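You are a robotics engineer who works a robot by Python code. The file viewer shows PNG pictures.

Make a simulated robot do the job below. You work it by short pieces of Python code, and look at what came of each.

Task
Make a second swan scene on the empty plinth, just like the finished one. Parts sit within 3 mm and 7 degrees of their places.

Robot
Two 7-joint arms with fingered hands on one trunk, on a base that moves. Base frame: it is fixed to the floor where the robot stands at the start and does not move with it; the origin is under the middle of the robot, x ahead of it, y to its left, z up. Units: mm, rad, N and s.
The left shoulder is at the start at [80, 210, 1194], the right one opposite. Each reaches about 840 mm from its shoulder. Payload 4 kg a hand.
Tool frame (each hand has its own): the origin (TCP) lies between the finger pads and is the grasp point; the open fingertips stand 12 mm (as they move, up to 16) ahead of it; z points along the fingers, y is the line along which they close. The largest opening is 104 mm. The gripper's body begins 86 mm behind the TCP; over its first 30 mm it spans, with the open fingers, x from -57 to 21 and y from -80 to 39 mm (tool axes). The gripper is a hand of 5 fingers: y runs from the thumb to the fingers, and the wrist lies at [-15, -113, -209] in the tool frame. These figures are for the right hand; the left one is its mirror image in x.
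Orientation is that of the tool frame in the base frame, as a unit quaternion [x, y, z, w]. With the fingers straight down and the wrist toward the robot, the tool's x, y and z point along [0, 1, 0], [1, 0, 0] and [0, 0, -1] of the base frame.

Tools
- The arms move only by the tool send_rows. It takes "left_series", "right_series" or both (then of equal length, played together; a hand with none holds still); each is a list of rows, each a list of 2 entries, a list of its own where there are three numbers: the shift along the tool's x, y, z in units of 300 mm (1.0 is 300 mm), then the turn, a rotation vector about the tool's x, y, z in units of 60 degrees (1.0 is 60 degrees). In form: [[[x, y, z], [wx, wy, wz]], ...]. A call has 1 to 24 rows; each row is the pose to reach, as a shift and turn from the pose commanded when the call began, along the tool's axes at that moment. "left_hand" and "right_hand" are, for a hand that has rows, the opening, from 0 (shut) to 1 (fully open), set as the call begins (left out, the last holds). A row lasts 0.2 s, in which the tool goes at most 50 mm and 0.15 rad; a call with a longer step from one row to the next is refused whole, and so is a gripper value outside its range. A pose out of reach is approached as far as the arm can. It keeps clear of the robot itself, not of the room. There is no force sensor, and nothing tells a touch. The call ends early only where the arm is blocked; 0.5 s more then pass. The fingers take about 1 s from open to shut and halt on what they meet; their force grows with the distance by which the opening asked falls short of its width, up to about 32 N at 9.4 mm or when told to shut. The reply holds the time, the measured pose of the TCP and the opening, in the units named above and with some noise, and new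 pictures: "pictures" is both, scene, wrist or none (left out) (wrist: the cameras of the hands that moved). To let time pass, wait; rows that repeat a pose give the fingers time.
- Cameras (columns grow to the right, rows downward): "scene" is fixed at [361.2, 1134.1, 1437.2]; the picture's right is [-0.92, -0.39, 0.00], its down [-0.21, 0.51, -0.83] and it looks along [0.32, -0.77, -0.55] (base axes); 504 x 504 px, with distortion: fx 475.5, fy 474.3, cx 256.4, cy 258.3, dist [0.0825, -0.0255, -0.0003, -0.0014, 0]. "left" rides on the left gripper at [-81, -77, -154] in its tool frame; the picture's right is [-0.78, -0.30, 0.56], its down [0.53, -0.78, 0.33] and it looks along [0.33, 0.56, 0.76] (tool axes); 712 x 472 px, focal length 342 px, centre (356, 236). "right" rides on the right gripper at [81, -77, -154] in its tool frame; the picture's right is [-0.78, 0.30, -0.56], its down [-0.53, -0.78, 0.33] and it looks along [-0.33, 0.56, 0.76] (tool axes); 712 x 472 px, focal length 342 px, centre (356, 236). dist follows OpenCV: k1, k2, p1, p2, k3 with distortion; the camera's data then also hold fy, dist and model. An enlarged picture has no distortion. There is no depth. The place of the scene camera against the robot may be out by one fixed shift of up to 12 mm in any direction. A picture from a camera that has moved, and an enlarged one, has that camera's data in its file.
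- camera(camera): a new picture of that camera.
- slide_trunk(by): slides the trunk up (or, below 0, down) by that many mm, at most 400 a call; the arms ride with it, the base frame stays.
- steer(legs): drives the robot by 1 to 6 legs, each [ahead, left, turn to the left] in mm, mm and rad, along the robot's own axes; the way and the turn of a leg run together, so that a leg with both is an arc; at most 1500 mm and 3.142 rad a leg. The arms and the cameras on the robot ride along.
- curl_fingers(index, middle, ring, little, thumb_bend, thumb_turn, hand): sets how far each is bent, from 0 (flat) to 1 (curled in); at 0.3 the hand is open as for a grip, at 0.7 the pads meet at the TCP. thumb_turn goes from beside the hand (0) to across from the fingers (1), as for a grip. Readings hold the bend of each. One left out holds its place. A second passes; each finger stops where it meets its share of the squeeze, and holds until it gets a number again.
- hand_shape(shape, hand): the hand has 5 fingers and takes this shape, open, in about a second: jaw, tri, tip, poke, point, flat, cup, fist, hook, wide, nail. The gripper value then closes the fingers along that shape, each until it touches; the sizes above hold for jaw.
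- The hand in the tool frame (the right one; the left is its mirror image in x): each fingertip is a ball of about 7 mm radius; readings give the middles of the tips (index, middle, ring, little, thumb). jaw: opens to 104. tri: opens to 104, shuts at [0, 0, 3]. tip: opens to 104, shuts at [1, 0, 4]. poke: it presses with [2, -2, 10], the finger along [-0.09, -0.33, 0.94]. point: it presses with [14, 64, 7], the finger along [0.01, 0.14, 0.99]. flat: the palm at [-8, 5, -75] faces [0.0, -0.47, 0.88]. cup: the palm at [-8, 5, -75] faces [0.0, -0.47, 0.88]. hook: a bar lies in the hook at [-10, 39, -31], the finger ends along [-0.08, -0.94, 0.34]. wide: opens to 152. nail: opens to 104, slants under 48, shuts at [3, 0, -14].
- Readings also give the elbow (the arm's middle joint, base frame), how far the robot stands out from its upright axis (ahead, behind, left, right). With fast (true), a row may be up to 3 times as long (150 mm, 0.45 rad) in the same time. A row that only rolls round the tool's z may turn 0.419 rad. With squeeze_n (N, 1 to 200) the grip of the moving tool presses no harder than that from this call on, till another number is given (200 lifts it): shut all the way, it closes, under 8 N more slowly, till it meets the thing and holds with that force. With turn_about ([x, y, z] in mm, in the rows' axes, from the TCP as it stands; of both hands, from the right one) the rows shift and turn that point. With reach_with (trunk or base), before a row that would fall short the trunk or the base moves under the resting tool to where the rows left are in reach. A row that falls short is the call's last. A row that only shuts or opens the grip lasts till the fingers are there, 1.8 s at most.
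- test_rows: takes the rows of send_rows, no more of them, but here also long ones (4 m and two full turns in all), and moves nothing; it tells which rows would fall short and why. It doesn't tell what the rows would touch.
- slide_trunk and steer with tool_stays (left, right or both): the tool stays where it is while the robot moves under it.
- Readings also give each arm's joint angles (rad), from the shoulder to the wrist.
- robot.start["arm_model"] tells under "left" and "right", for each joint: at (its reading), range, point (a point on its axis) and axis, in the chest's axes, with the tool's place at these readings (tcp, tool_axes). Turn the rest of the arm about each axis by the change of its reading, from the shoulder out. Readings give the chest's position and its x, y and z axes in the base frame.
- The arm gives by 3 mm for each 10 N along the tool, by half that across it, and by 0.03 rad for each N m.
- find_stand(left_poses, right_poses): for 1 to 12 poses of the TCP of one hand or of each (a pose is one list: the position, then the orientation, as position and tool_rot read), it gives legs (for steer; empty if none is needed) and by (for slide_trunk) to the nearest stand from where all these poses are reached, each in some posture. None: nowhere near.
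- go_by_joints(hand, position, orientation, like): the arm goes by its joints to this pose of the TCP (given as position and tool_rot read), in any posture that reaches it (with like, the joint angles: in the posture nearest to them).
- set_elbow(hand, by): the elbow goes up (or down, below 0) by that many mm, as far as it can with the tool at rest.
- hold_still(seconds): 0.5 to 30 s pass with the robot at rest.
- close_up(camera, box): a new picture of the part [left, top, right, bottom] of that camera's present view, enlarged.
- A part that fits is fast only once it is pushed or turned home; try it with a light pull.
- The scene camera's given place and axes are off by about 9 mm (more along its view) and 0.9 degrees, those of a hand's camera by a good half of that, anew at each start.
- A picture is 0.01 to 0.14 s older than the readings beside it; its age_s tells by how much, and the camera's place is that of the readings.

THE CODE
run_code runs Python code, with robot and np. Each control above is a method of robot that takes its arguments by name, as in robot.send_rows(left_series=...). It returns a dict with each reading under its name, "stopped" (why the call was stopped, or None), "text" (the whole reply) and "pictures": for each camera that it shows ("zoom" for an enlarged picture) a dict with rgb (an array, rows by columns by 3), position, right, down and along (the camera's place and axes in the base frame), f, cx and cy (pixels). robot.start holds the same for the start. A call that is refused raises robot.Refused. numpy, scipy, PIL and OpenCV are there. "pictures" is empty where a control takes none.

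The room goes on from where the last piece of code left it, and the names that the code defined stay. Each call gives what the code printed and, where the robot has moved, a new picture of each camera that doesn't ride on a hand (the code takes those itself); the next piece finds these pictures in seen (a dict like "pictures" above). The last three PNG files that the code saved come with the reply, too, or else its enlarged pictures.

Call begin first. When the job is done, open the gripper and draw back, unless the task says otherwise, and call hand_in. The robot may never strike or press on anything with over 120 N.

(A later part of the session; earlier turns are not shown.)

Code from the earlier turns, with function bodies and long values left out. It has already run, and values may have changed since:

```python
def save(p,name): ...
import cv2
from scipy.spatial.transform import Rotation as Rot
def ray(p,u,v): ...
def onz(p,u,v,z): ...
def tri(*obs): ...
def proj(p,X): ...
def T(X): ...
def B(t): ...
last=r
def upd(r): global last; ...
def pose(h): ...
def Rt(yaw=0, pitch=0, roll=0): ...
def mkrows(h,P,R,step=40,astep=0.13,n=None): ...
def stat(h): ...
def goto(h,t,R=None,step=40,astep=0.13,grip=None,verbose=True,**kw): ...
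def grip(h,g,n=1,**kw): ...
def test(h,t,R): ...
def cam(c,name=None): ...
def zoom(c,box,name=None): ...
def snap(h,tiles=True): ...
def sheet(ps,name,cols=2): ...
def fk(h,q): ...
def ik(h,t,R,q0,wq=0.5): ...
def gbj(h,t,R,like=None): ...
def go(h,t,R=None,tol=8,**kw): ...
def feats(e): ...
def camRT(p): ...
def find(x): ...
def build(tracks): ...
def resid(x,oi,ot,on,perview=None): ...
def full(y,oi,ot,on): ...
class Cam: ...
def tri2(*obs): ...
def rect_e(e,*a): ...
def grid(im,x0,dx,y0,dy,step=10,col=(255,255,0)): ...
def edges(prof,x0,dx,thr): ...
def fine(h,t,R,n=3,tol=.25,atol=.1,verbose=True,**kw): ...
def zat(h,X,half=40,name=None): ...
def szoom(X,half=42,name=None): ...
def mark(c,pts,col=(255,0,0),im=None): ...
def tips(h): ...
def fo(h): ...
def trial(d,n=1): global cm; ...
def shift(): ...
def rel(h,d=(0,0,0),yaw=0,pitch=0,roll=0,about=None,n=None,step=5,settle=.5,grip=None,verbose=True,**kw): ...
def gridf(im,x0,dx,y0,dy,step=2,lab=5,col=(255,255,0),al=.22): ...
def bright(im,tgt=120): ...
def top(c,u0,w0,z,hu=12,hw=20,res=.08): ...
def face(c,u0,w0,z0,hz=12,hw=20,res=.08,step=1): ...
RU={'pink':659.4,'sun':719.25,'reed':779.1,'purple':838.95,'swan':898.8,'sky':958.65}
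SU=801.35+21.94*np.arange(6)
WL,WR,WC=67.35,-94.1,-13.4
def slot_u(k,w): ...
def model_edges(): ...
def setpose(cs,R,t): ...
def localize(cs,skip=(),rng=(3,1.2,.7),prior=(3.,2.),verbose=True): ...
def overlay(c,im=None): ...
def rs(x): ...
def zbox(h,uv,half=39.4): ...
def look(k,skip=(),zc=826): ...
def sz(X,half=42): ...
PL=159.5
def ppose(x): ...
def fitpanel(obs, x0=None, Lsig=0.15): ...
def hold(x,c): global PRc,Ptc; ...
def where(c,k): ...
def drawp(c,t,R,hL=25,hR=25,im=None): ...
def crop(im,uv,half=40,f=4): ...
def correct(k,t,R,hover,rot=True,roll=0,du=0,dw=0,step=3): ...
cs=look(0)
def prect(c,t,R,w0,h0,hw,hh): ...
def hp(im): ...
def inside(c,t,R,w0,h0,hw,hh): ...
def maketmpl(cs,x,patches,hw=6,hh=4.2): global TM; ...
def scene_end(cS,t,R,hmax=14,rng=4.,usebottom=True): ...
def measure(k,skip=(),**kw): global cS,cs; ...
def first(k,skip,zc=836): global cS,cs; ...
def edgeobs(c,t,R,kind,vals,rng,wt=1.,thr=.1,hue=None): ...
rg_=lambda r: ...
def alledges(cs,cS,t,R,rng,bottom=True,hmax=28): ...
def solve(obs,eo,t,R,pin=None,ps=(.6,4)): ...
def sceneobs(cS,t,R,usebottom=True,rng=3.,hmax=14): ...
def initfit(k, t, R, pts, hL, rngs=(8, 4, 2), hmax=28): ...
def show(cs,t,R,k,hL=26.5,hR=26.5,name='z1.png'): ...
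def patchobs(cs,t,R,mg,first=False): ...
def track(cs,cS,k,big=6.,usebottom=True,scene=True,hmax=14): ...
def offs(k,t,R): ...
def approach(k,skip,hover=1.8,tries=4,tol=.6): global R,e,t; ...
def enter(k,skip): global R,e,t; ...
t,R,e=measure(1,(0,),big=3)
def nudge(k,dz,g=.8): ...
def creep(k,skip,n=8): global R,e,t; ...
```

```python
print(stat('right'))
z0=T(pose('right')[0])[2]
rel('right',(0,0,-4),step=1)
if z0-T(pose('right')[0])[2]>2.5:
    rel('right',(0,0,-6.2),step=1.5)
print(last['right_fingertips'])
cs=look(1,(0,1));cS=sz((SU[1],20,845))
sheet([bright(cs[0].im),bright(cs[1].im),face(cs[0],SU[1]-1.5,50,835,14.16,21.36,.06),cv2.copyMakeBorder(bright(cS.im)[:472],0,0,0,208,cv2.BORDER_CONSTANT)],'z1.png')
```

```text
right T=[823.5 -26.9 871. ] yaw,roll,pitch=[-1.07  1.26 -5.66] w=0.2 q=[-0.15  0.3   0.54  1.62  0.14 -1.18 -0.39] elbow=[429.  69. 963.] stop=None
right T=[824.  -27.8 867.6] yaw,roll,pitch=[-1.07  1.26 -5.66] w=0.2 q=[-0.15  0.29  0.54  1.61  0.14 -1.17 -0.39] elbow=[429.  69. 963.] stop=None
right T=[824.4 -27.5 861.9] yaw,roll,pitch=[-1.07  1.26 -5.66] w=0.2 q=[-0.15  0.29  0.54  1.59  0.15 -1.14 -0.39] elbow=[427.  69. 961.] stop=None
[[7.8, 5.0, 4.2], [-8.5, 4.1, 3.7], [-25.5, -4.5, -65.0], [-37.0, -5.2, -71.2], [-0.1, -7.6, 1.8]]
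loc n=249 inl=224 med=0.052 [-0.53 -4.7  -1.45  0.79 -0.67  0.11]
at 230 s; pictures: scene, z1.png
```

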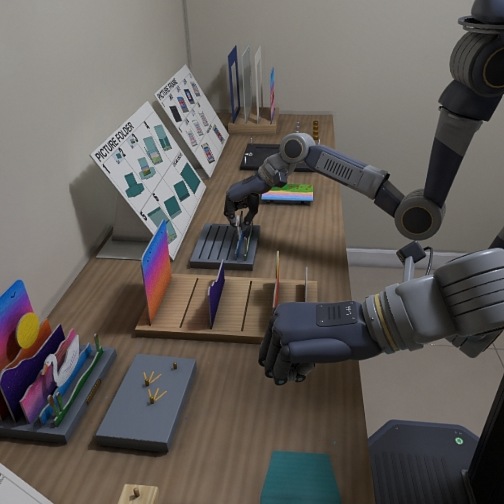

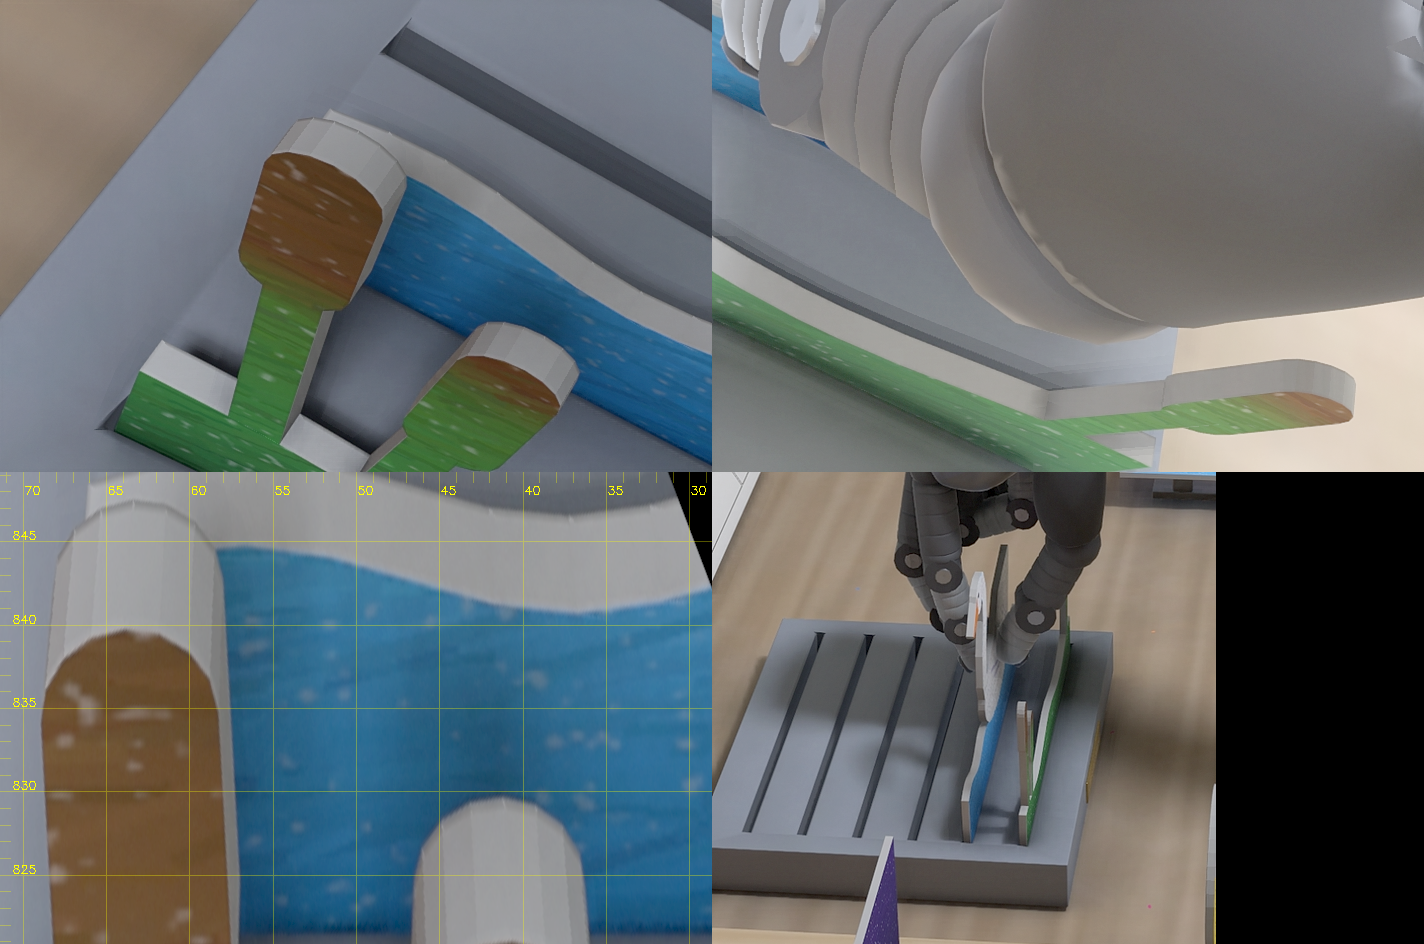

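```python
rel('right',(0,0,-1.2))
grip('right',0.12,n=4);upd(robot.hold_still(seconds=.5));print(last['right_fingertips'])
rel('right',(0,0,70),step=6)
a=bright(sz((SU[1],20,860),50).im)
go('right',(810,-10,990),Rt(pitch=-5),step=20)
go('right',(700,288,990),Rt(pitch=-5),step=25)
go('right',(RU['pink']+1,288.5,960),Rt(pitch=-5),step=15)
go('right',(RU['pink']+1,288.5,900),Rt(pitch=-5),step=12)
upd(robot.hold_still(seconds=.8));print(stat('right'))
def rackview(n,zc=850,wc=250,extra=None):
    c=zat('right',(RU[n],wc,zc),100);c1=zat('right',(RU[n],300,825),40)
    ims=[bright(c.im),cv2.copyMakeBorder(top(c1,RU[n],300,820,14.16,20,.06),0,0,0,46,cv2.BORDER_CONSTANT),cv2.copyMakeBorder(bright(sz((RU[n],wc,zc+20),50).im)[:472],0,0,0,208,cv2.BORDER_CONSTANT)]
    if extra is not None: ims.append(cv2.copyMakeBorder(extra[:472],0,0,0,208,cv2.BORDER_CONSTANT))
    ims=[cv2.resize(i,(712,472)) for i in ims];sheet(ims,'z1.png')
rackview('pink',extra=a)
```

```text
right T=[824.4 -27.5 861.7] yaw,roll,pitch=[-1.07  1.26 -5.66] w=0.2 q=[-0.15  0.28  0.54  1.59  0.15 -1.14 -0.39] elbow=[427.  69. 961.] stop=None
[[7.6, 12.7, 3.9], [-8.8, 12.9, 4.1], [-25.9, -7.1, -55.2], [-36.2, -7.8, -62.5], [-0.3, -14.2, 3.4]]
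right T=[824.5 -28.5 929.2] yaw,roll,pitch=[-1.07  1.26 -5.66] w=12.4 q=[-0.13  0.4   0.51  1.71  0.09 -1.37 -0.37] elbow=[459.  69. 972.] stop=None
right T=[811.1  -8.9 990.9] yaw,roll,pitch=[-0.13  0.27 -5.37] w=12.4 q=[-0.17  0.49  0.5   1.85  0.01 -1.58 -0.35] elbow=[483.  78. 981.] stop=None
right T=[698.8 291.2 989.8] yaw,roll,pitch=[ 0.41 -0.58 -4.83] w=12.4 q=[-0.87  0.4   0.04  1.91 -0.55 -1.74  0.57] elbow=[426. 124. 973.] stop=None
right T=[658.9 286.5 960.4] yaw,roll,pitch=[-0.12  0.53 -4.75] w=12.4 q=[-0.93  0.24  0.    1.99 -0.57 -1.71  0.7 ] elbow=[391.  92. 958.] stop=None
right T=[661.8 286.8 898.5] yaw,roll,pitch=[-0.25 -0.25 -5.04] w=12.4 q=[-0.93  0.12 -0.    1.88 -0.58 -1.52  0.83] elbow=[371.  61. 955.] stop=None
right T=[661.8 286.7 898.8] yaw,roll,pitch=[-0.25 -0.25 -5.04] w=12.4 q=[-0.93  0.12 -0.    1.88 -0.58 -1.52  0.83] elbow=[371.  61. 955.] stop=None
at 244 s; pictures: scene, z1.png
```

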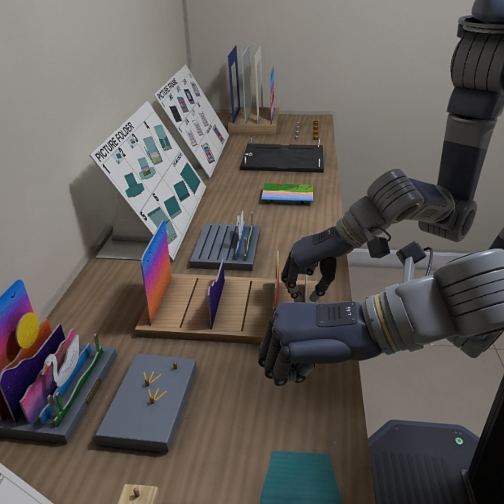

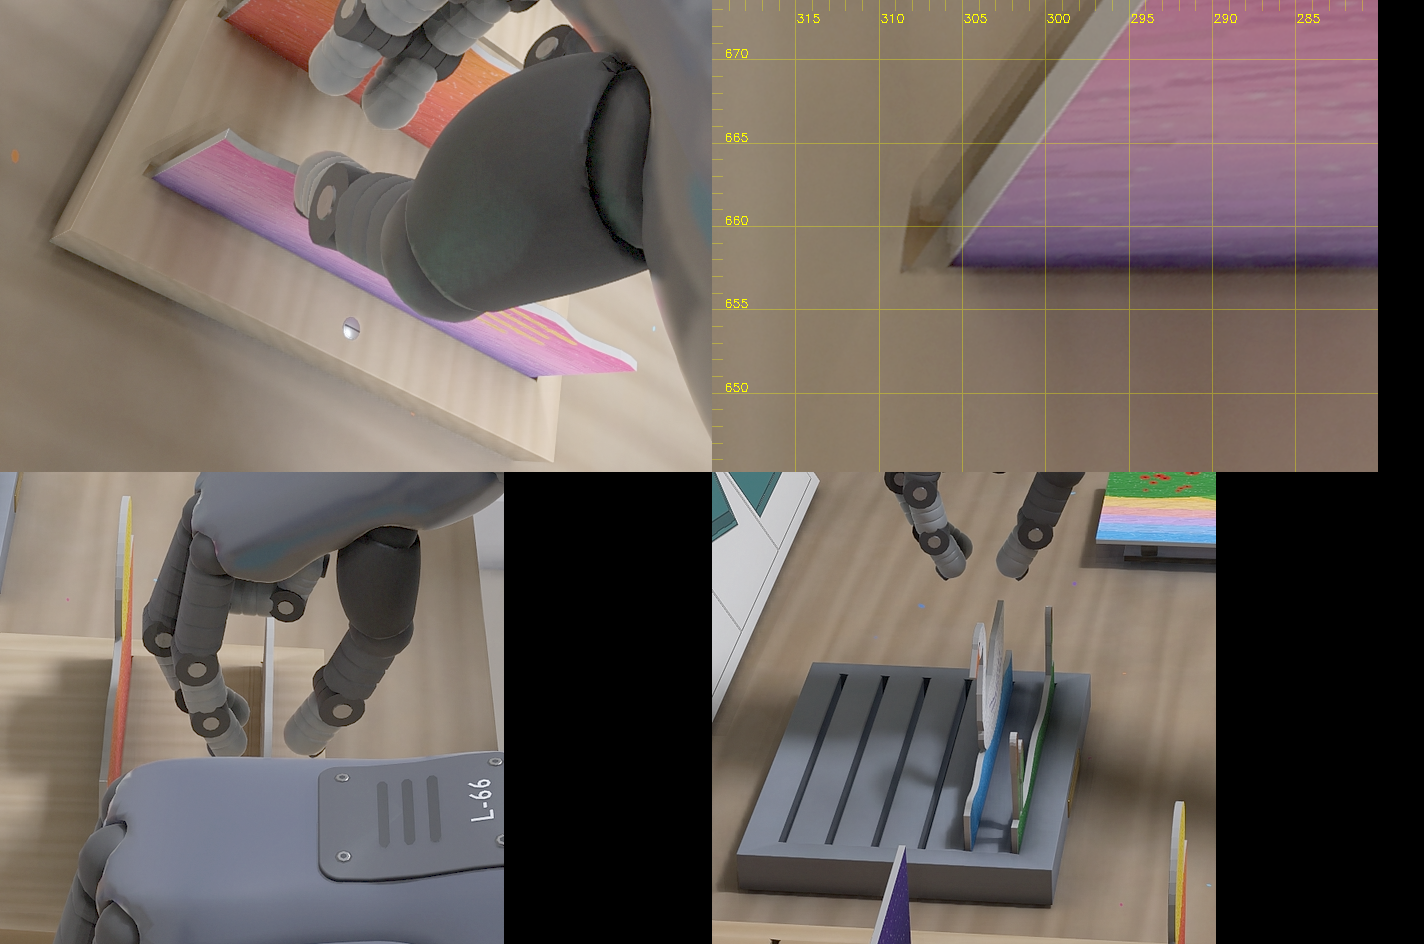

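```python
rel('right',(-1.2,3,-37.5),step=5);print(tips('right'))
a=bright(zat('right',(RU['pink'],250,840),100).im)
grip('right',0.0,n=4,squeeze_n=18);upd(robot.hold_still(seconds=.5));print(stat('right'),last['right_fingertips'])
ims=[a,bright(zat('right',(RU['pink'],250,840),100).im)]
for dz in [10,16]:
    rel('right',(0,0,dz),step=2);print(last['right_fingertips'])
    ims.append(bright(zat('right',(RU['pink'],250,840),100).im))
sheet(ims,'z1.png',2)
```

```text
right T=[660.7 291.4 860.5] yaw,roll,pitch=[-0.25 -0.25 -5.04] w=12.4 q=[-0.93  0.07 -0.01  1.79 -0.59 -1.41  0.91] elbow=[364.  49. 954.] stop=None
[[673.683 298.906 857.698]
 [673.83  282.505 857.588]
 [648.623 265.764 914.975]
 [647.24  255.502 922.231]
 [646.81  291.113 855.867]]
right T=[660.7 291.7 860.6] yaw,roll,pitch=[-0.15 -0.19 -5.14] w=0.1 q=[-0.93  0.07 -0.01  1.79 -0.59 -1.41  0.91] elbow=[364.  49. 954.] stop=None [[11.1, 3.6, 4.1], [-10.4, 5.3, 3.6], [-25.8, -4.7, -65.1], [-37.0, -5.9, -70.3], [0.7, -8.0, 2.5]]
right T=[661.  290.5 870.9] yaw,roll,pitch=[-0.15 -0.19 -5.14] w=0.1 q=[-0.93  0.08 -0.02  1.82 -0.58 -1.44  0.89] elbow=[365.  50. 956.] stop=None
[[6.9, 3.8, 3.5], [-10.4, 5.3, 3.6], [-25.5, -5.0, -65.7], [-37.3, -5.4, -71.1], [0.1, -7.6, 2.2]]
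right T=[659.5 291.4 888.5] yaw,roll,pitch=[-0.15 -0.26 -5.04] w=0.1 q=[-0.92  0.1  -0.02  1.85 -0.58 -1.49  0.86] elbow=[368.  55. 954.] stop=None
[[7.2, 4.0, 4.1], [-10.4, 5.3, 3.6], [-25.5, -5.0, -65.7], [-37.3, -5.4, -71.1], [0.1, -7.6, 2.2]]
at 253 s; pictures: scene, z1.png
```

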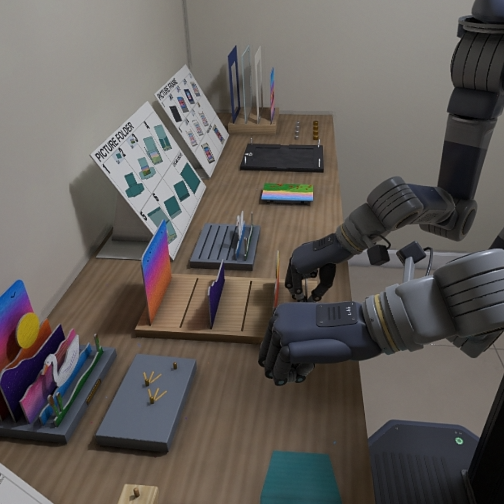

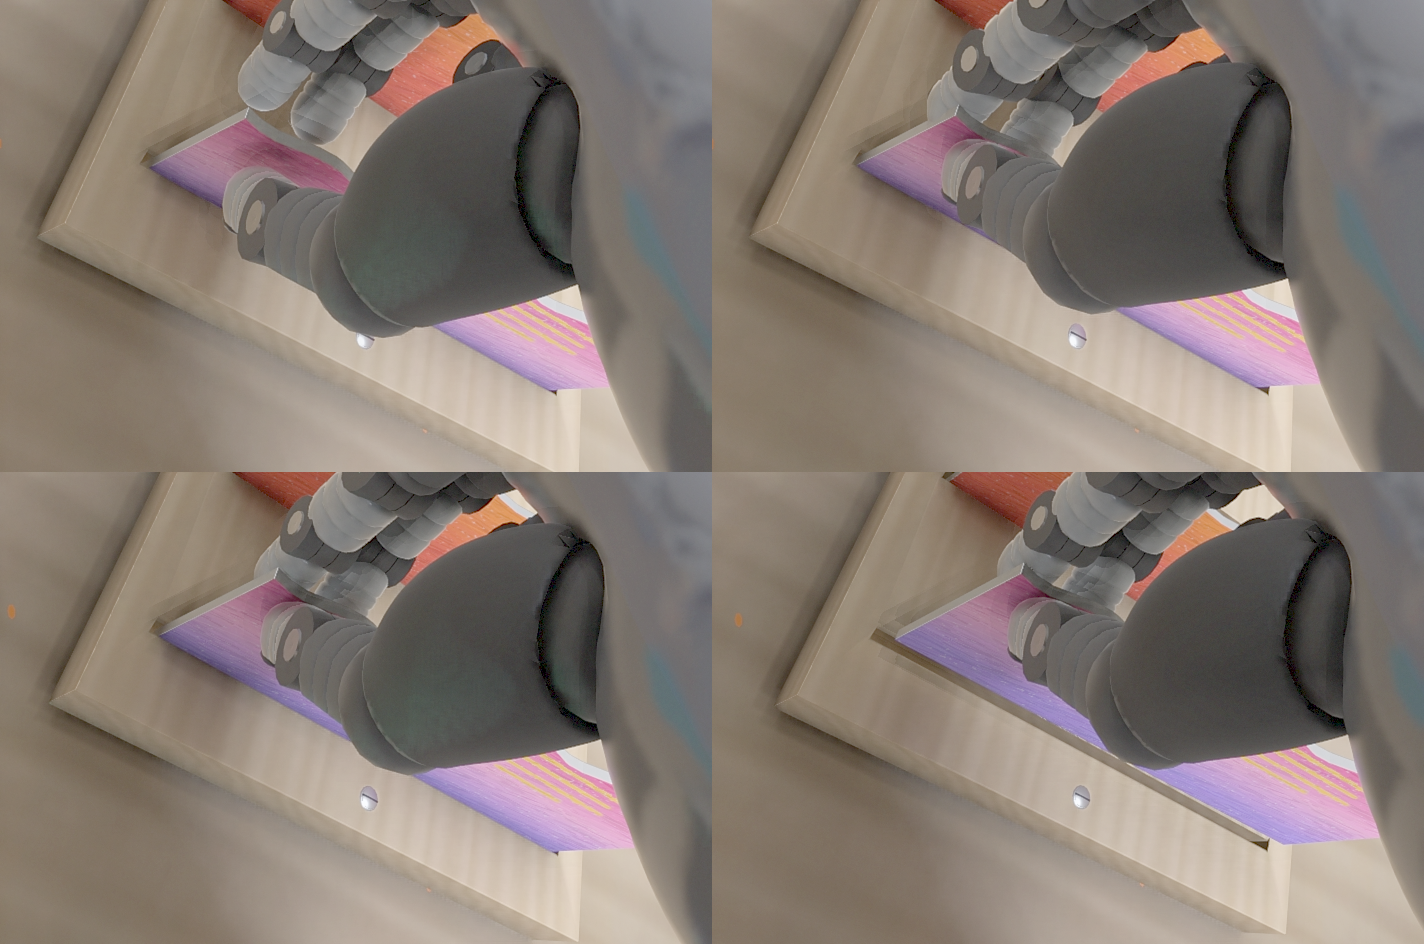

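```python
go('right',(659,290,1003),Rt(pitch=-5),step=12)
go('right',(760,150,1003),Rt(pitch=-5),step=18)
go('right',(852,53,1000),Rt(pitch=-5),step=18)
go('right',(852,52.5,950),Rt(pitch=-5),step=10)
upd(robot.hold_still(seconds=.5))
save({'rgb':bright(sz((SU[2],20,890),55).im)},'z2.png');print(last['right_fingertips'])
c=zat('right',(850,0,880),100);save({'rgb':bright(c.im)},'z1.png')
```

```text
right T=[ 659.2  288.9 1001.7] yaw,roll,pitch=[-0.24 -0.11 -5.23] w=0.1 q=[-0.96  0.37  0.03  2.02 -0.61 -1.84  0.61] elbow=[411. 121. 966.] stop=None
right T=[ 762.5  151.7 1001.1] yaw,roll,pitch=[ 0.36  0.41 -4.82] w=0.1 q=[-0.55  0.39  0.28  2.02 -0.26 -1.66  0.12] elbow=[439. 101. 969.] stop=None
right T=[ 851.5   51.8 1002.1] yaw,roll,pitch=[-0.08 -0.07 -4.9 ] w=0.1 q=[-0.28  0.6   0.42  1.73 -0.13 -1.54 -0.2 ] elbow=[506. 100. 997.] stop=None
right T=[852.   53.3 948.5] yaw,roll,pitch=[-0.08 -0.07 -4.9 ] w=0.1 q=[-0.3   0.48  0.43  1.68 -0.09 -1.38 -0.17] elbow=[475.  92. 982.] stop=None
[[9.5, 5.0, 4.8], [-11.8, 4.2, 3.1], [-25.5, -5.0, -65.7], [-37.3, -5.4, -71.1], [2.2, -8.3, 1.6]]
at 263 s; pictures: scene, z2.png, z1.png
```

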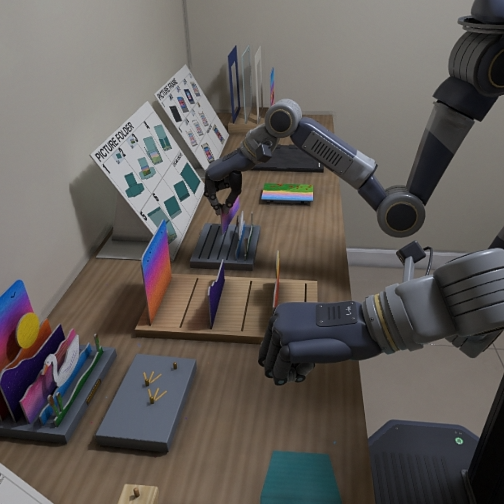

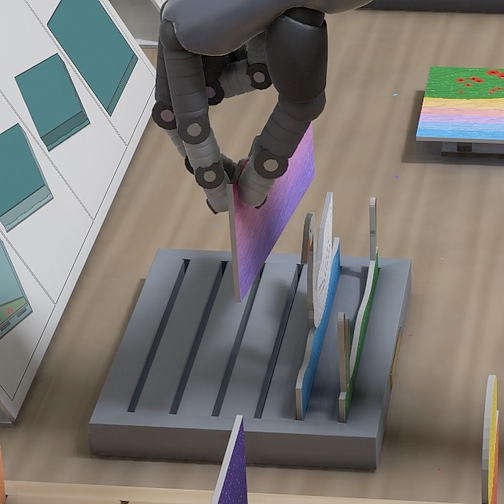

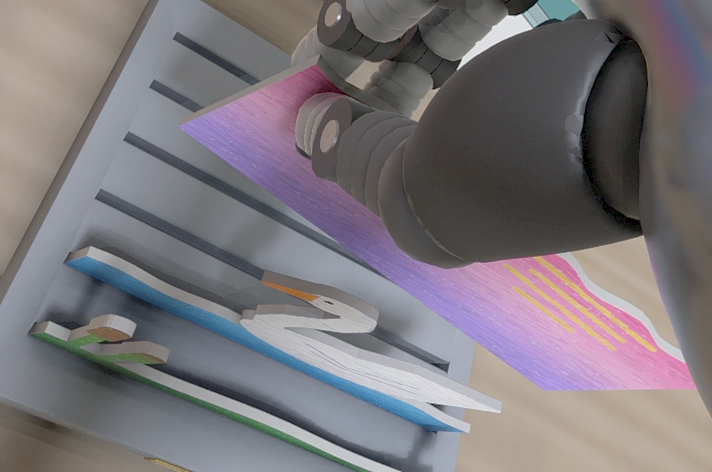

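```python
HUE=(110,75,175)
def look2(k,skip,pL,pR):
    c=Cam(cam('right'),'right');pts=c.proj(np.array([pL,pR]))
    cs=[zbox('right',pts[0]),zbox('right',pts[1])]
    cr=c.proj(np.array([(782,80,822),(782,-106,822),(930,80,822),(930,-106,822)]));lo=np.clip(cr.min(0)-8,0,None);hi=np.minimum(cr.max(0)+8,[712,472])
    cs.append(Cam(zoom('right',[*lo,*hi]),'right'));cs.append(c)
    setpose(cs,cs[0].R,cs[0].t)
    localize(cs[:3],skip);setpose([c],cs[0].R,cs[0].t);return cs
def first2(k,skip,pL,pR):
    global cs,cS
    cs=look2(k,skip,pL,pR);cS=sz((pL[0],20,pL[2]+10))
    sheet([bright(cs[0].im),bright(cs[1].im),overlay(cs[2]),cv2.copyMakeBorder(bright(cS.im)[:472],0,0,0,208,cv2.BORDER_CONSTANT)],'z1.png')
first2(2,(0,1),(850,60,900),(835,-85,900))
```

```text
loc n=247 inl=240 med=0.064 [-0.13 -0.5  -2.36  1.39 -0.47  0.6 ]
at 263 s; pictures: z1.png
```

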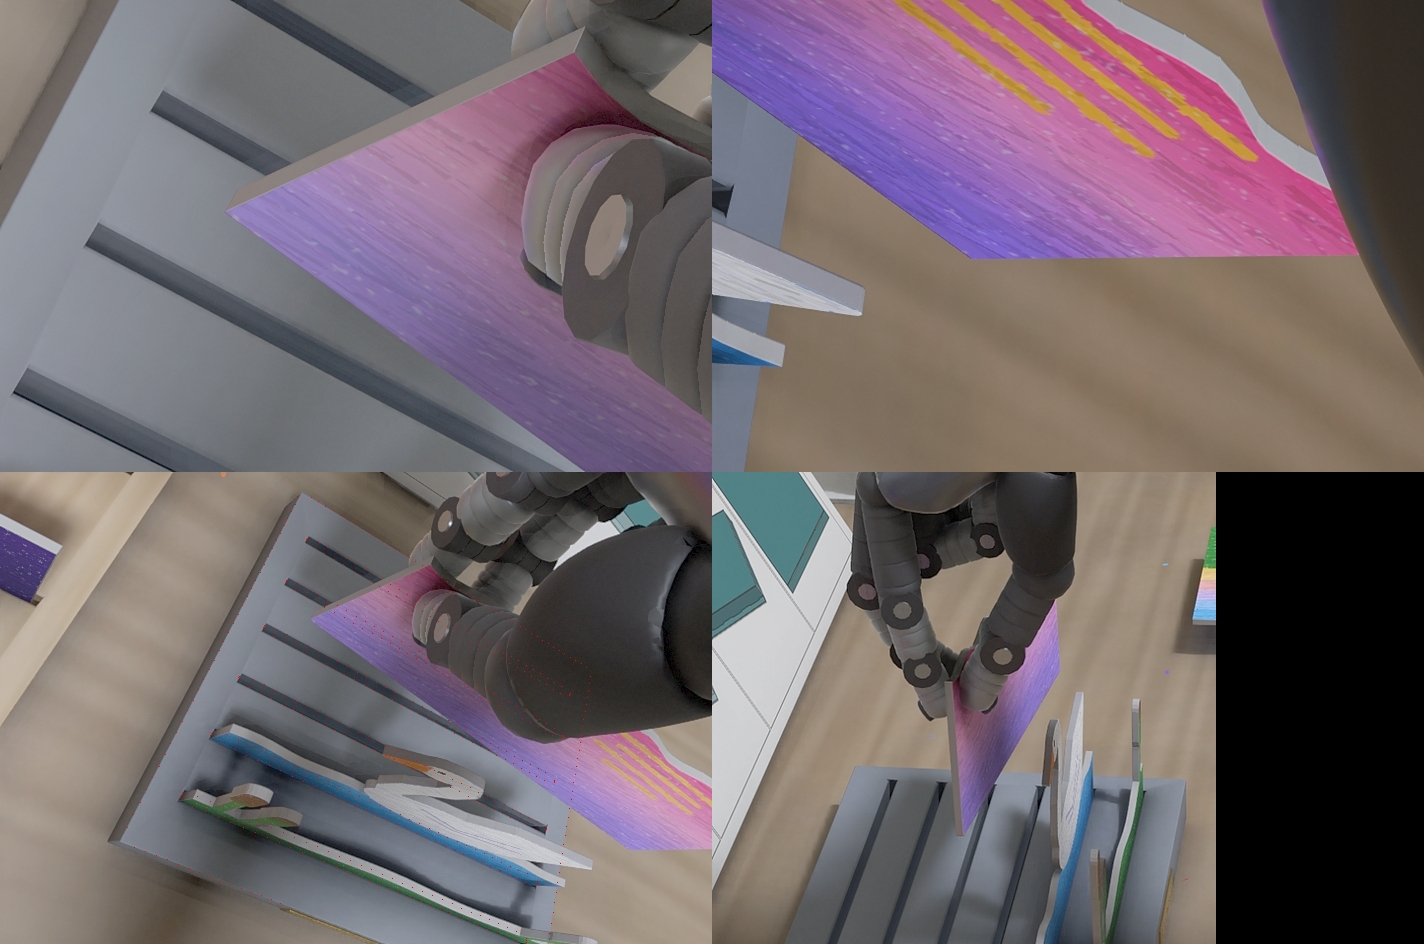

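```python
x=fitpanel([(cs[0],227,213,1,0,-1),(cs[0],574,54,1,'hL',-1),(cs[0],583,28,1,'hL',1),(cs[1],260,258,-1,0,-1),(cS,251,363,1,0,-1),(cS,241,211,1,'hL',-1),(cS,347,193,-1,0,-1)],x0=[845,-13,892,-6,0,0])
R,t=ppose(x);hL=x[7]
x,t,R=initfit(2,t,R,[(cs[0],(-1.5,PL/2,0),(227,213)),(cs[1],(-1.5,-PL/2,0),(260,258))],hL-8,rngs=(3,2),hmax=25)
maketmpl(cs,x,[(0,72,7),(0,72,20),(0,72,33),(0,58,7),(0,58,18),(0,45,7),(1,-72,7),(1,-72,20),(1,-72,33),(1,-58,7),(1,-58,20),(1,-58,36),(1,-44,22),(1,-44,38)])
def measure(k,skip=(),**kw):
    global cs,cS
    c=Cam(cam('right'),'right');R=c.R@PRc;t=c.R@Ptc+c.t
    cs=look2(k,skip,t+R@[0,PL/2-10,12],t+R@[0,-PL/2+12,12]);cS=sz((SU[k],20,max(845,t[2]+10)));return track(cs,cS,k,**kw)
correct(2,t,R,t[2]-822,du=4)
t,R,e=measure(2,(0,1));show(cs,t,R,2,hL,hL);print(last['right_fingertips'])
```

```text
panel u,w,z,yaw,roll,pitch,L [843.31  -6.98 889.04  -5.39   3.76   2.34 159.43  62.2 ] ['hL'] 
 sd [0.15 0.19 0.32 0.08 0.14 0.26 0.15 0.49] 
 res [-0.1 -0.1 -1.5  0.2  0.9  0.1  1.3  0.1  0.3 -0.6 -1.6 -1.7 -0.   4.  -0.4]
[-0.02  0.   -0.07  0.14 -0.02  0.03] [-0. -0.  0.  0. -0.  0. -0.  0. -0.  0.]
n 62 [20, 19, 23] sd [0.09 0.13 0.22 0.11 0.2  0.04] med 0.19 [ 0.5 -0.   0.   0.4 -0.7 -0.3 -0.3  0.  -0.3 -0. ]
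off: duL 5.32 duR -9.43 dw 6.87 zL 72.48 zR 61.74 | yaw -5.40 roll 3.86 pitch 1.89
templates 14
right T=[849.9  50.5 945.2] yaw,roll,pitch=[ 5.   -4.17 -6.55] w=0.1 q=[-0.28  0.44  0.41  1.69 -0.06 -1.34 -0.28] elbow=[465.  86. 974.] stop=None
loc n=259 inl=254 med=0.055 [-0.53 -0.66 -1.58  0.8  -0.7  -0.4 ]
ncc [0.98, 0.97, 0.88, 0.96, 0.96, 0.95, 0.98, 0.98, 0.98, 0.96, 0.97, 0.99, 0.98, 0.99] edges 55 slip [-0.07  0.07 -0.16] [0.28 0.18 1.93] med 0.12
off: duL 3.00 duR 8.22 dw -0.33 zL 66.92 zR 65.87 | yaw 1.80 roll 0.38 pitch 0.21
[[11.5, 3.9, 4.0], [-7.8, 4.8, 2.2], [-25.5, -5.0, -65.7], [-37.3, -5.4, -71.1], [2.2, -8.3, 1.6]]
at 264 s; pictures: scene, z1.png
```

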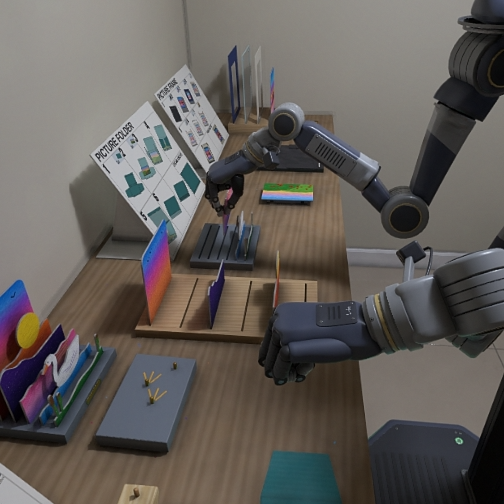

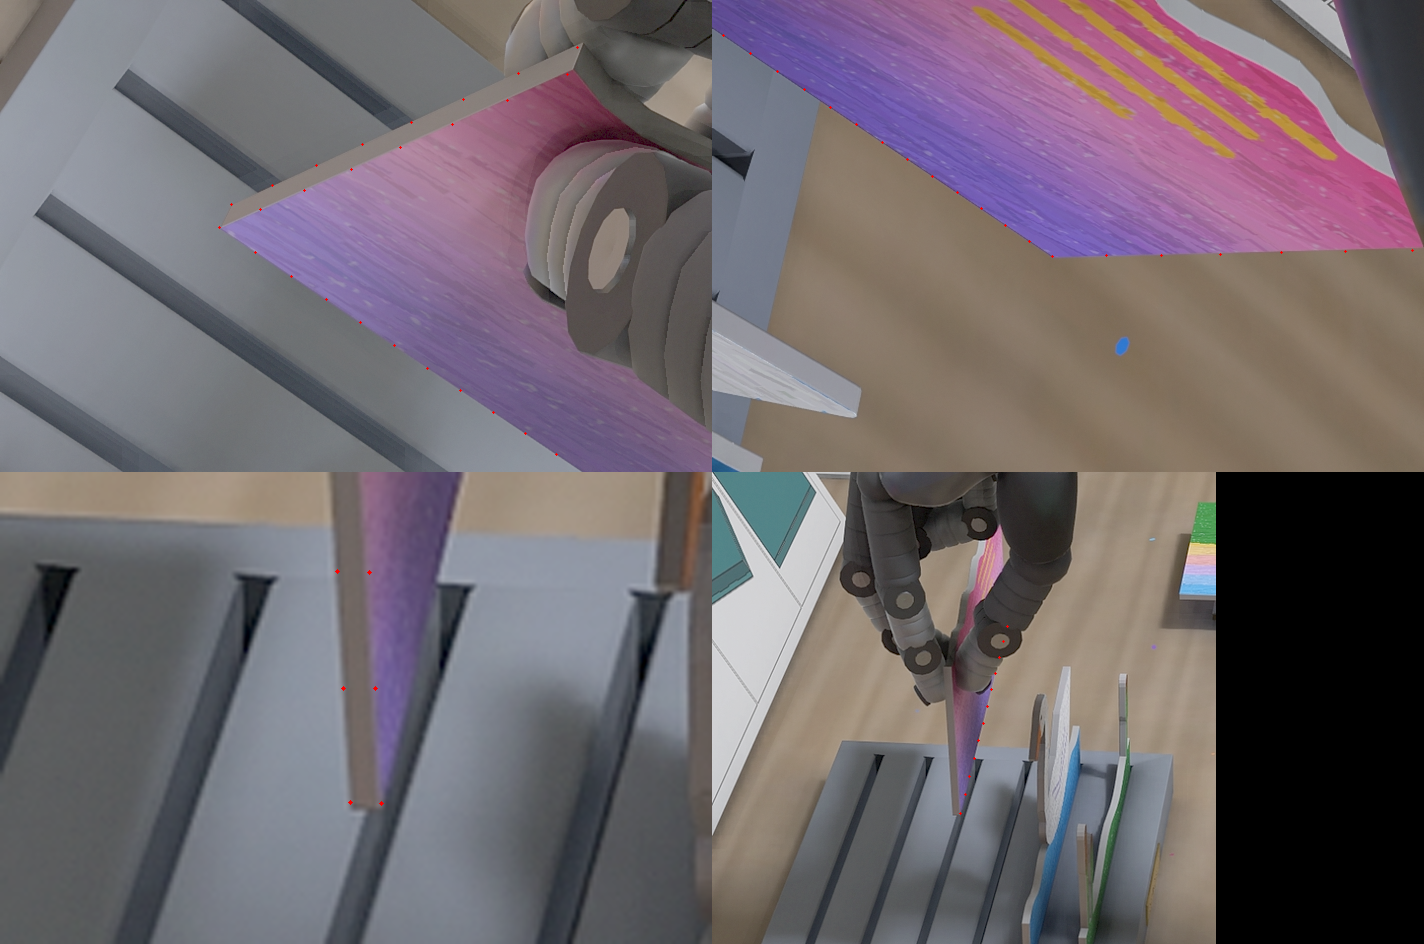

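```python
correct(2,t,R,30,du=3,step=5);t,R,e=measure(2,(0,1))
correct(2,t,R,14,du=1,step=3);t,R,e=measure(2,(0,1))
correct(2,t,R,5,step=2);t,R,e=measure(2,(0,1))
show(cs,t,R,2,hL,hL);print(last['right_fingertips'])
```

```text
right T=[848.6  50.8 908.5] yaw,roll,pitch=[ 3.46 -4.62 -6.83] w=0.1 q=[-0.3   0.36  0.41  1.65 -0.07 -1.22 -0.23] elbow=[446.  84. 965.] stop=None
loc n=202 inl=193 med=0.060 [-1.18 -2.29  0.93 -0.73  0.11  1.96]
ncc [0.98, 0.96, 0.85, 0.96, 0.95, 0.95, 0.97, 0.98, 0.98, 0.94, 0.97, 0.97, 0.98, 0.13] edges 40 slip [ 0.16 -0.76 -0.62] [ 1.97 -0.23  9.09] med 0.12
off: duL -0.35 duR 25.97 dw 1.28 zL 30.01 zR 24.99 | yaw 9.42 roll 1.80 pitch -0.53
right T=[848.9  52.1 892.9] yaw,roll,pitch=[-6.2  -6.17 -6.59] w=0.1 q=[-0.37  0.35  0.39  1.61 -0.28 -1.17  0.03] elbow=[440.  86. 966.] stop=None
loc n=154 inl=147 med=0.056 [-0.35 -0.16 -0.62  0.27 -1.21 -1.  ]
ncc [0.96, 0.96, 0.76, 0.93, 0.95, 0.93, 0.24, 0.97, 0.97, 0.85, 0.93, 0.96, 0.3, 0.94] edges 51 slip [ 0.15 -0.9   0.38] [-0.08  0.53 -1.85] med 0.10
off: duL 2.18 duR -3.80 dw -0.62 zL 13.79 zR 13.86 | yaw -2.23 roll -0.03 pitch 0.28
right T=[846.1  53.  885. ] yaw,roll,pitch=[-4.27 -6.17 -6.99] w=0.1 q=[-0.37  0.32  0.39  1.61 -0.24 -1.13 -0.  ] elbow=[433.  83. 963.] stop=None
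loc n=145 inl=128 med=0.051 [-0.91 -1.95  1.06 -0.01  0.1   0.33]
ncc [0.97, 0.96, 0.77, 0.95, 0.96, 0.95, 0.23, 0.97, 0.98, 0.3, 0.13, 0.97, 0.06, 0.14] edges 42 slip [-0.2   0.69 -0.15] [-0.46 -0.46  4.27] med 0.09
off: duL -0.46 duR 10.96 dw 0.52 zL 5.48 zR 6.62 | yaw 4.03 roll -0.41 pitch -0.34
[[11.0, 3.5, 4.5], [-9.3, 6.3, 2.5], [-25.5, -5.0, -65.7], [-37.3, -5.4, -71.1], [0.8, -8.4, 2.6]]
at 271 s; pictures: scene, z1.png
```

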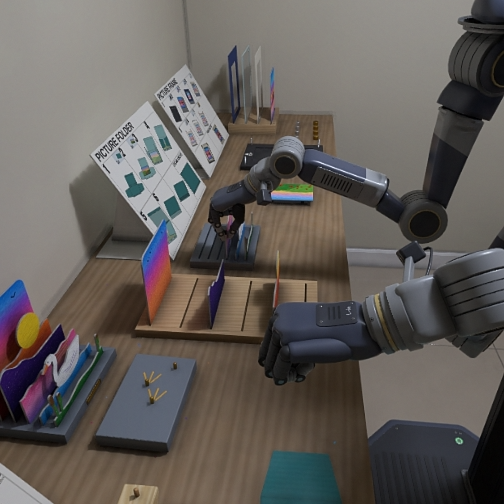

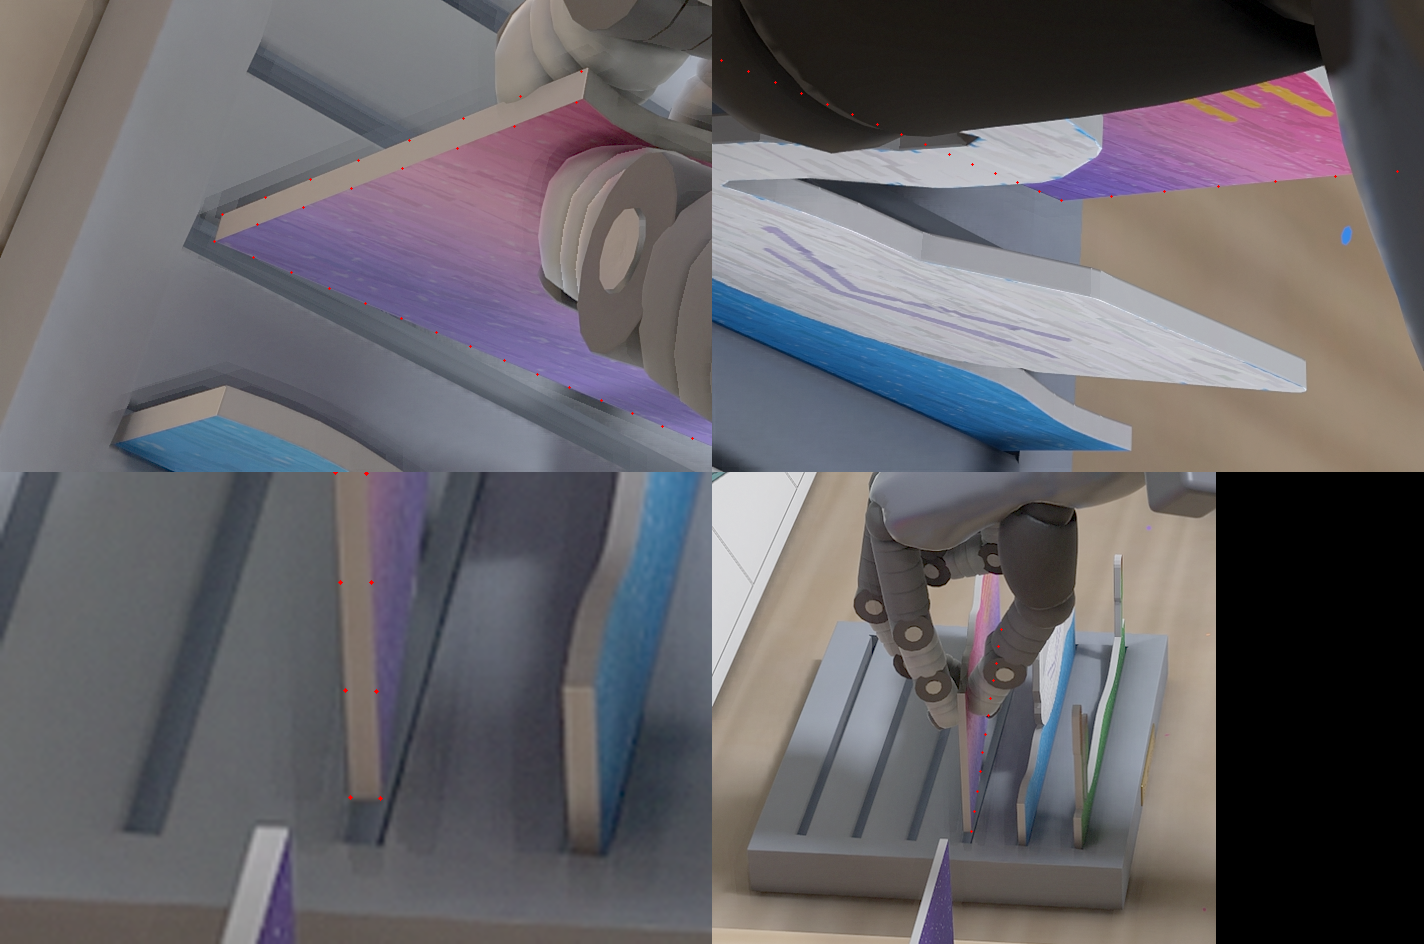

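```python
for i in range(3):
    upd(robot.hold_still(seconds=1));t,R,e=measure(2,(0,1));print(last['right_fingertips'][:2],last['right_fingertips'][4])
for i in range(2):
    Lc=t+R@[0,PL/2,0]
    rel('right',(0,0,0),yaw=-e[0]*.6,about=Lc,n=8,verbose=False);t,R,e=measure(2,(0,1));print(last['right_fingertips'][:2],last['right_fingertips'][4])
```

```text
loc n=148 inl=132 med=0.055 [-0.53 -1.58  1.26 -0.11  0.13  0.27]
ncc [0.96, 0.95, 0.77, 0.94, 0.94, 0.94, 0.21, 0.84, 0.97, 0.06, 0.24, 0.97, 0.04, 0.06] edges 43 slip [-0.11  0.03 -0.09] [ 0.47 -0.01  0.33] med 0.14
off: duL -0.63 duR 11.72 dw 1.06 zL 5.49 zR 5.34 | yaw 4.36 roll 0.05 pitch -0.42
[[11.4, 1.7, 3.8], [-9.3, 6.3, 2.5]] [0.8, -8.4, 2.6]
loc n=143 inl=127 med=0.047 [-0.66 -1.83  1.05 -0.08  0.1   0.29]
ncc [0.96, 0.94, 0.77, 0.94, 0.94, 0.94, 0.21, 0.84, 0.98, 0.06, 0.24, 0.97, 0.04, 0.06] edges 42 slip [-0.03  0.03  0.03] [-0.02 -0.    0.  ] med 0.13
off: duL -0.69 duR 11.69 dw 1.06 zL 5.50 zR 5.40 | yaw 4.37 roll 0.04 pitch -0.40
[[11.4, 1.7, 3.8], [-9.3, 6.3, 2.5]] [0.8, -8.4, 2.6]
loc n=127 inl=118 med=0.043 [ 0.63 -1.3   0.08 -0.23  0.07  0.03]
ncc [0.95, 0.95, 0.74, 0.93, 0.94, 0.91, 0.2, 0.22, 0.23, 0.21, 0.19, 0.51, 0.15, 0.26] edges 42 slip [ 0.31  1.94 -0.11] [ 1.53  0.43 -6.16] med 0.30
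off: duL 0.83 duR -3.72 dw 4.42 zL 5.68 zR 1.43 | yaw -1.71 roll 1.53 pitch -0.06
[[12.0, 2.8, 4.4], [-9.2, 4.9, 3.1]] [3.4, -8.1, 1.8]
loc n=109 inl=106 med=0.038 [ 0.13 -1.49 -1.76 -0.2   0.49  0.09]
ncc [0.49, 0.28, 0.4, 0.38, 0.36, 0.23, 0.12, 0.03, 0.18, 0.23, 0.24, 0.16, 0.06, 0.13] edges 20 slip [0.21 0.74 1.43] [-0.4   1.71  1.03] med 0.51
off: duL -1.48 duR -0.44 dw 4.86 zL 6.56 zR 3.38 | yaw 0.29 roll 1.14 pitch 1.72
[[7.1, 5.3, 4.9], [-9.4, 5.0, 3.4]] [0.3, -5.8, 1.6]
loc n=104 inl=100 med=0.032 [-1.16 -3.89 -1.09 -0.21 -1.07 -1.58]
ncc [0.95, 0.95, 0.78, 0.95, 0.94, 0.93, 0.33, 0.36, 0.47, 0.24, 0.11, 0.88, 0.42, 0.94] edges 39 slip [ 0.3  -1.83 -1.44] [ 0.39  0.84 -2.47] med 0.09
off: duL -1.27 duR -7.18 dw 2.95 zL 5.16 zR 0.92 | yaw -2.21 roll 1.52 pitch 2.59
[[7.9, 2.6, 4.8], [-7.4, 5.0, 3.2]] [0.3, -5.8, 1.6]
at 279 s; pictures: scene, 744_zoom.png, 745_zoom.png, 746_zoom.png
```

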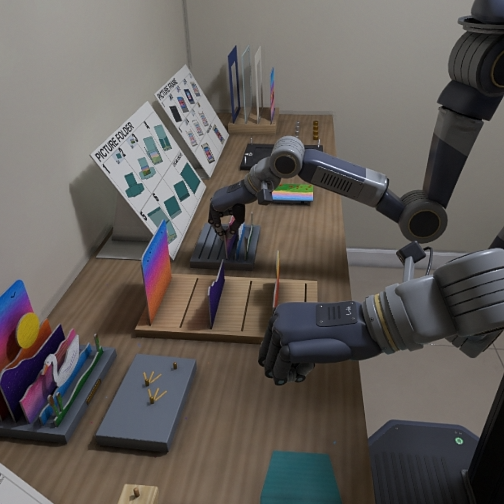

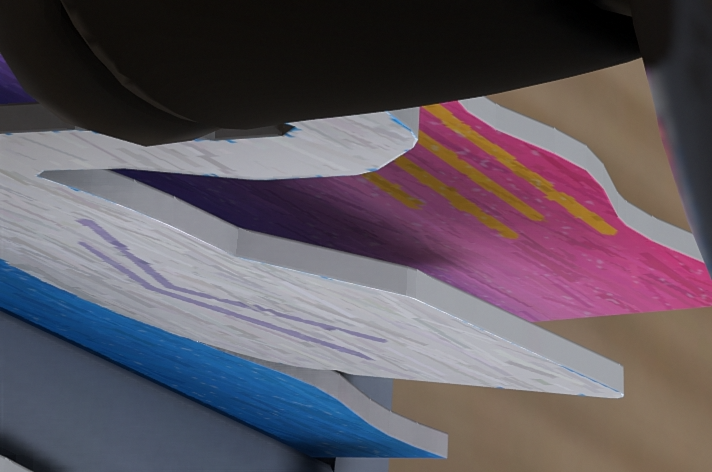

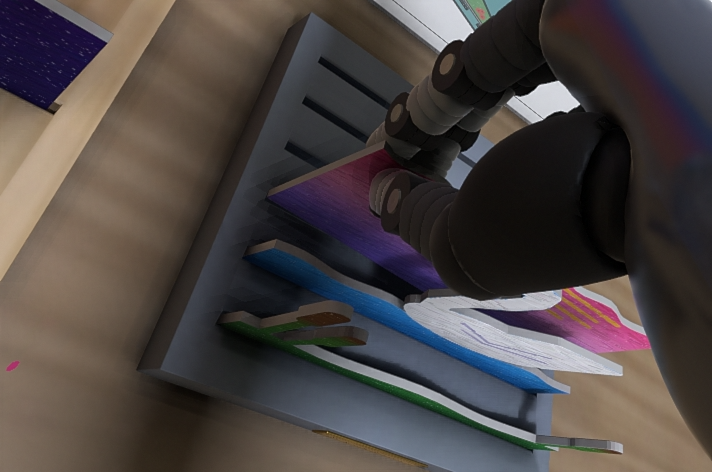

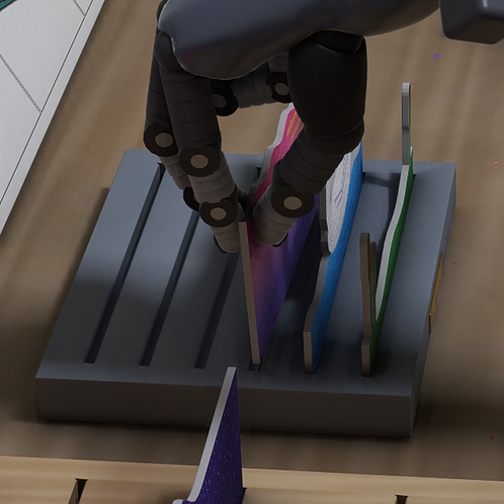

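```python
def corner(k,t,R):
    Lp=t+R@[0,PL/2,0];return Lp,Lp[0]-slot_u(k,Lp[1]),Lp[1]-WL,Lp[2]-822
def tocorner(k,z,roll=-5,dw=-3,du=0,gy=1.,step=2,n=None):
    Lp,a,b,c=corner(k,t,R)
    e=Rot.from_matrix(R).as_euler('ZXY',degrees=True)
    Rg=Rot.from_euler('ZXY',[e[0]*(1-gy),roll,0],degrees=True).as_matrix();rv=np.degrees(Rot.from_matrix(Rg@R.T).as_rotvec())
    return rel('right',(du-a,dw-b,z-c),yaw=rv[2],roll=rv[0],pitch=rv[1],about=Lp,step=step,settle=.5,n=n)
def mc(k,skip,**kw):
    global t,R,e
    t,R,e=measure(k,skip,**kw);print('   corner',np.round(corner(k,t,R)[1:],2),last['right_fingertips'][:2],last['right_fingertips'][4])
tocorner(2,4,gy=.8,n=6);mc(2,(0,1))
tocorner(2,2,gy=.7);mc(2,(0,1))
show(cs,t,R,2,hL,hL)
```

```text
right T=[845.7  54.6 884.3] yaw,roll,pitch=[ -1.9  -12.76  -9.5 ] w=0.1 q=[-0.39  0.28  0.35  1.62 -0.33 -1.08 -0.01] elbow=[418.  78. 963.] stop=None
loc n=96 inl=90 med=0.051 [ 0.27 -1.16 -1.38  0.68  0.77 -0.38]
ncc [0.96, 0.95, 0.8, 0.95, 0.95, 0.95, 0.97, 0.98, 0.98, 0.19, 0.28, 0.85, 0.2, 0.28] edges 50 slip [ 0.21 -0.29  0.3 ] [1.51 1.82 5.22] med 0.12
off: duL -2.99 duR 10.39 dw -0.22 zL 4.92 zR 14.66 | yaw 4.74 roll -3.50 pitch 1.85
   corner [-2.99 -1.64  4.92] [[9.8, 4.2, 4.3], [-6.5, 5.9, 3.8]] [-1.5, -6.9, 1.8]
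right T=[847.2  54.4 881.4] yaw,roll,pitch=[ -5.19 -14.3  -11.35] w=0.1 q=[-0.42  0.26  0.34  1.61 -0.43 -1.04  0.1 ] elbow=[413.  80. 961.] stop=None
loc n=108 inl=95 med=0.063 [-0.48 -2.24 -0.47  1.3  -0.34 -0.46]
ncc [0.97, 0.96, 0.75, 0.96, 0.96, 0.96, 0.42, 0.97, 0.98, 0.89, 0.94, 0.97, 0.25, 0.24] edges 47 slip [-0.19 -1.68  0.59] [-0.24 -0.35 -1.68] med 0.10
off: duL 0.91 duR 1.31 dw -3.52 zL 2.82 zR 17.60 | yaw 0.06 roll -5.32 pitch -0.17
   corner [ 0.91 -4.86  2.82] [[9.8, 4.2, 4.3], [-10.8, 5.7, 2.5]] [-1.8, -7.1, 2.5]
at 282 s; pictures: scene, z1.png
```

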